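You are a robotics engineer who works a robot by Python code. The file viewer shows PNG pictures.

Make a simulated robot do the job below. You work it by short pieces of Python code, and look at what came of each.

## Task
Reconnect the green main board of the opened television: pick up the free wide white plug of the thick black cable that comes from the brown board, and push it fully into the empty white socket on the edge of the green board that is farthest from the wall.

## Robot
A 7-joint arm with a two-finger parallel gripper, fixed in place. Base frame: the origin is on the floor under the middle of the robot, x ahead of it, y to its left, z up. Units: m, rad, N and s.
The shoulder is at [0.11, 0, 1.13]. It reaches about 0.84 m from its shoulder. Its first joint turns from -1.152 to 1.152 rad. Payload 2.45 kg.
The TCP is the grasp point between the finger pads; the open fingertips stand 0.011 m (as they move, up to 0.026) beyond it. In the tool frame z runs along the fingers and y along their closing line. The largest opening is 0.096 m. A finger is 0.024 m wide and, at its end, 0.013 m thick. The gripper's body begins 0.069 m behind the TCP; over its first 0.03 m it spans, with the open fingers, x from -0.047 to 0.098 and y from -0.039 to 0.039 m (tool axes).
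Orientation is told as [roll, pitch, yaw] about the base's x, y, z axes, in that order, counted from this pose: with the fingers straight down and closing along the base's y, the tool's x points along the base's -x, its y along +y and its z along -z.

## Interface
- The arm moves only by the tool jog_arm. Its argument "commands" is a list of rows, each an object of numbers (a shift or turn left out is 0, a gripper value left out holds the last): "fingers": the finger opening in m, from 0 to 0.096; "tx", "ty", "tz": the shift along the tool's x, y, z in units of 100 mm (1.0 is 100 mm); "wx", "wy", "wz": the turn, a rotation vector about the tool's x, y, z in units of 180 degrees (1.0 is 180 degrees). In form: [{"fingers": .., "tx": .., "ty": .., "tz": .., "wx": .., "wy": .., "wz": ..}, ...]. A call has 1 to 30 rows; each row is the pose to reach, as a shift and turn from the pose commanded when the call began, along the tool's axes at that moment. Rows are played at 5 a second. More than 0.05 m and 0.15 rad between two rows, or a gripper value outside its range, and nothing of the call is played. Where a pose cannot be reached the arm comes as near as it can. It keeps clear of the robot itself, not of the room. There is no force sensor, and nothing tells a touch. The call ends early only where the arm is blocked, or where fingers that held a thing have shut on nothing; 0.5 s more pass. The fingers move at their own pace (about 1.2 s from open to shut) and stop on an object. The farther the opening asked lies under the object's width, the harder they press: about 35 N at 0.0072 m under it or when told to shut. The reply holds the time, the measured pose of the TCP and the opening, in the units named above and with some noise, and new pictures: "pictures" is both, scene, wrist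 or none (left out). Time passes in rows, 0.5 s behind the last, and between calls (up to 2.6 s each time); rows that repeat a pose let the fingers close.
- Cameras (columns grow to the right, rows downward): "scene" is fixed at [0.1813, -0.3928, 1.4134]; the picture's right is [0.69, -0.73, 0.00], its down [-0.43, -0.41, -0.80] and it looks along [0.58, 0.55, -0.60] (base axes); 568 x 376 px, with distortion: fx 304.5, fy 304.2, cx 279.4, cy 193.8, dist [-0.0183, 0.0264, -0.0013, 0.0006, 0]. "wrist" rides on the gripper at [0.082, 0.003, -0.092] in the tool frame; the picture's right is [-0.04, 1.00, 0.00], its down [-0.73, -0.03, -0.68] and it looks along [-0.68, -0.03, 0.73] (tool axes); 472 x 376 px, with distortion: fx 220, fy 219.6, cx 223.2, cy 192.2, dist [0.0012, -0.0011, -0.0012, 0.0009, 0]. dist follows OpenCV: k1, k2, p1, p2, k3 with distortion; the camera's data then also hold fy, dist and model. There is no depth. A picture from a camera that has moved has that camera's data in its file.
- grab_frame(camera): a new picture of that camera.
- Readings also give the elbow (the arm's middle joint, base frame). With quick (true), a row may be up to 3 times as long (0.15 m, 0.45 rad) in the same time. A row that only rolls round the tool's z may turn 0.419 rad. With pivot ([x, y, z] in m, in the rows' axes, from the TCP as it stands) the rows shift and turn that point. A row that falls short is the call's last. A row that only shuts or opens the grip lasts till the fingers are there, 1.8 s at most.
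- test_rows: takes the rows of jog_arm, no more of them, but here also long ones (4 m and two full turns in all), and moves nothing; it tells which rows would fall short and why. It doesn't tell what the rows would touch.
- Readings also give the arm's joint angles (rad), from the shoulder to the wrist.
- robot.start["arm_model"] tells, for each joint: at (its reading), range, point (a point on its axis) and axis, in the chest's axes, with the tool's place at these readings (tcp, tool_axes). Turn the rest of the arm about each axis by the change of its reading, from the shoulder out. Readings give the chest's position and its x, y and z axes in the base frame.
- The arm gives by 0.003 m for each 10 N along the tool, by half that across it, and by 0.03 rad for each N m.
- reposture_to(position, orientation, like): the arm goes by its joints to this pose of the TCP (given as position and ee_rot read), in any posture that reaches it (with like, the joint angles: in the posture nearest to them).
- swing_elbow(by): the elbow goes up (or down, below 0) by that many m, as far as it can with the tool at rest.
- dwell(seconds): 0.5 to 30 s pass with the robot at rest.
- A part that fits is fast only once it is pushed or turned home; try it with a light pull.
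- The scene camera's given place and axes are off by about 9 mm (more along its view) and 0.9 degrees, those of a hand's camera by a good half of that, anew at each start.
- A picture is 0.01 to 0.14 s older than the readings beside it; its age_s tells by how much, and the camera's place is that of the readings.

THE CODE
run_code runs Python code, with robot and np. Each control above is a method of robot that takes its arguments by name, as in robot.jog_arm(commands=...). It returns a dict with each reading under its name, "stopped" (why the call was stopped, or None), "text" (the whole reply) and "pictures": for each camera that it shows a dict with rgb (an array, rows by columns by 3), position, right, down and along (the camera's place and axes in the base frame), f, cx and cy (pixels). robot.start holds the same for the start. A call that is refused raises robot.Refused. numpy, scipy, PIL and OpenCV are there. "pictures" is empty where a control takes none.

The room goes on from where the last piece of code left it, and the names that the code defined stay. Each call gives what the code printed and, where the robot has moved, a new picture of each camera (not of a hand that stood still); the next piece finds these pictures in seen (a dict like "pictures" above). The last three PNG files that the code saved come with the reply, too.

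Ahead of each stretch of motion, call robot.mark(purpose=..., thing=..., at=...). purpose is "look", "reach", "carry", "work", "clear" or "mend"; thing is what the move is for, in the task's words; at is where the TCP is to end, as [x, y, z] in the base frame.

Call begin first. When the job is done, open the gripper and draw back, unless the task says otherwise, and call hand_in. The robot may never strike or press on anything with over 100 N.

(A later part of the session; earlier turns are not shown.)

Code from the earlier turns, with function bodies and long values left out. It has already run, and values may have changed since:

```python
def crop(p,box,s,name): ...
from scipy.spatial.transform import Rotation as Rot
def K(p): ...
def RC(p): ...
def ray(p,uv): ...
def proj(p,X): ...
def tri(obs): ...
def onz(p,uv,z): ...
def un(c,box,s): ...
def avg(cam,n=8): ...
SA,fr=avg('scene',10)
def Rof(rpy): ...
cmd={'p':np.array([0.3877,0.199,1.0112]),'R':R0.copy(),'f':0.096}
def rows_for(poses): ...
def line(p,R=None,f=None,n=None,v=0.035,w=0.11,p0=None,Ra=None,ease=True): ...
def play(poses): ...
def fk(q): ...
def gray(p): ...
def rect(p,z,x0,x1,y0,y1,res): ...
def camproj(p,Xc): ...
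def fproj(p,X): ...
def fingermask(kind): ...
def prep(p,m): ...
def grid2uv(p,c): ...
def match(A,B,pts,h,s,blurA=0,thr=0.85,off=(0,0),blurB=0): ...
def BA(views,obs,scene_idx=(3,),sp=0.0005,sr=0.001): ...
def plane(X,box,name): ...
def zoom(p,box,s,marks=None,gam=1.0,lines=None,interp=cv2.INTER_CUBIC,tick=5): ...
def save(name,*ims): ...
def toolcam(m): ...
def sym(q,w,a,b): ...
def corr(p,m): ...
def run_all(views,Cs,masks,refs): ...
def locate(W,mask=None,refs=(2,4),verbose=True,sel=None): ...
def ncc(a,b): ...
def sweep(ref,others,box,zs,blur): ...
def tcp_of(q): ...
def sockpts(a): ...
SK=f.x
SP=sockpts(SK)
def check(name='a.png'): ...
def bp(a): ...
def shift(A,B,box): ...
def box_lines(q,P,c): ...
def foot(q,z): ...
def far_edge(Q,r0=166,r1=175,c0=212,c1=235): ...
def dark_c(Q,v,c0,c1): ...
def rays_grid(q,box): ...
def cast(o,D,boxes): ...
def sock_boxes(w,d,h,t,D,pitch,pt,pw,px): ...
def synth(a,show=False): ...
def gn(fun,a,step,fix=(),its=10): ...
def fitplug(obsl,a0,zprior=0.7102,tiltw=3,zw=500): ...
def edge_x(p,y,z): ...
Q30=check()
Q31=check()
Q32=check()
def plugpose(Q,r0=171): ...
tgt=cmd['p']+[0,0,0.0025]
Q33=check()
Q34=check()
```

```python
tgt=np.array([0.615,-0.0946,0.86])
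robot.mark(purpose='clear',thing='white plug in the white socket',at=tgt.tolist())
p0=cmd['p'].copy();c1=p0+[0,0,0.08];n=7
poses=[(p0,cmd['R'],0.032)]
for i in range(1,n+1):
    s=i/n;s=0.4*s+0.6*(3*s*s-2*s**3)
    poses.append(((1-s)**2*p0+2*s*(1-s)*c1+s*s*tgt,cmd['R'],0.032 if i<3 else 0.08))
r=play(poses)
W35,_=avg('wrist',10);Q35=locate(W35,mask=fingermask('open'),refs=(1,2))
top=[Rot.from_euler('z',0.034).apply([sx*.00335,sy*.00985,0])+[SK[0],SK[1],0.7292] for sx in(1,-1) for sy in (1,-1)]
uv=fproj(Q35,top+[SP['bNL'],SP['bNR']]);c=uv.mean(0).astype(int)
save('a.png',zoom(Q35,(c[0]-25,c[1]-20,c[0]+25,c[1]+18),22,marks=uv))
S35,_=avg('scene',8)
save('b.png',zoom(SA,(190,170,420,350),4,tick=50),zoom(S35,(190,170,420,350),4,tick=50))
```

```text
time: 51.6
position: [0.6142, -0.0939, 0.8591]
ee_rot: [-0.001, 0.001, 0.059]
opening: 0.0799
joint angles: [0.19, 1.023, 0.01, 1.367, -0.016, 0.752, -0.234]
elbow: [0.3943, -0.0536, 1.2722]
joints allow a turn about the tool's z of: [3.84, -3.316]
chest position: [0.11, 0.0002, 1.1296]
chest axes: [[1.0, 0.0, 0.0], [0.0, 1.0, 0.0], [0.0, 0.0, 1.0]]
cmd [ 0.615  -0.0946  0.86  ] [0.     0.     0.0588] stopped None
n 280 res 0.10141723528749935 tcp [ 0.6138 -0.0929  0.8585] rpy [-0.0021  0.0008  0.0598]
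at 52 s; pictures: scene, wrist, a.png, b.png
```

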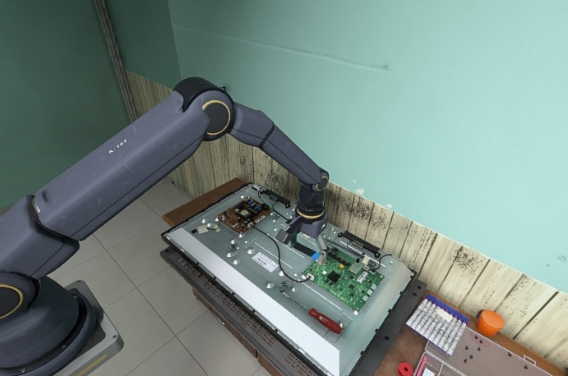

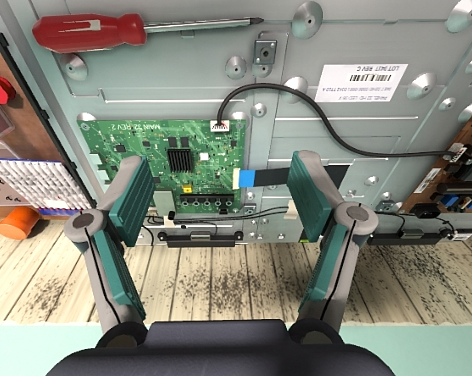

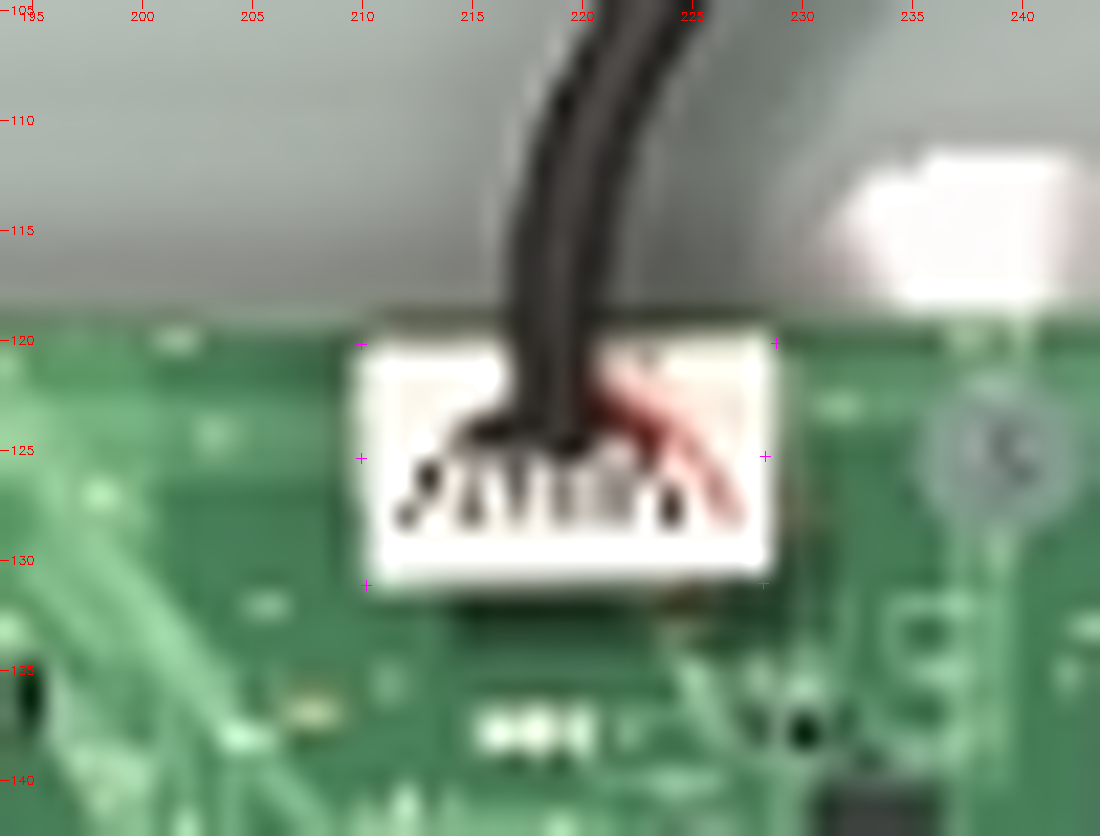

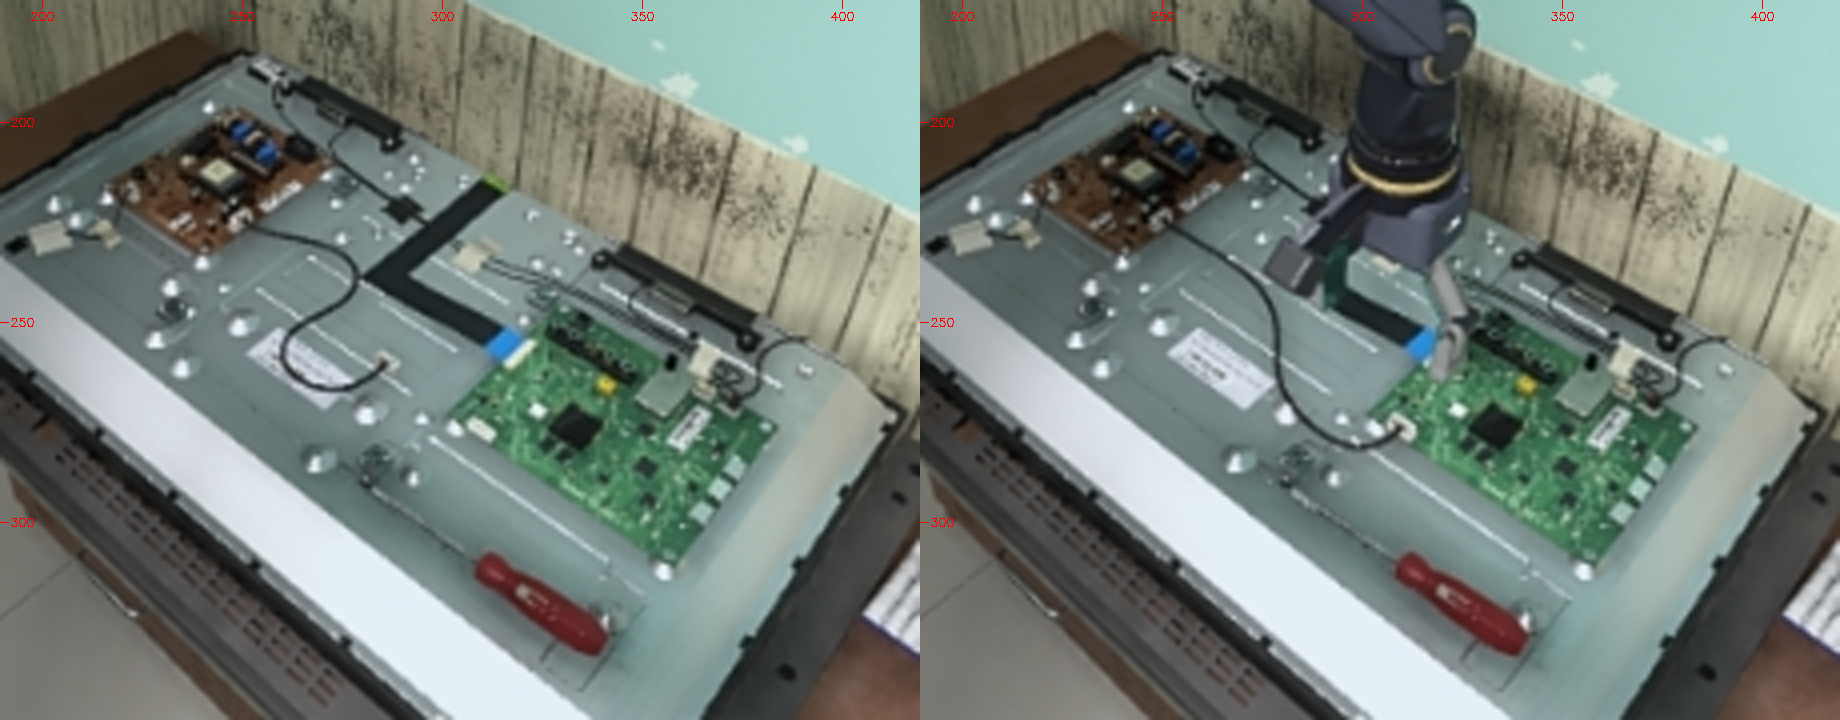

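Request:
hand_in()

```text
Handed in.
```

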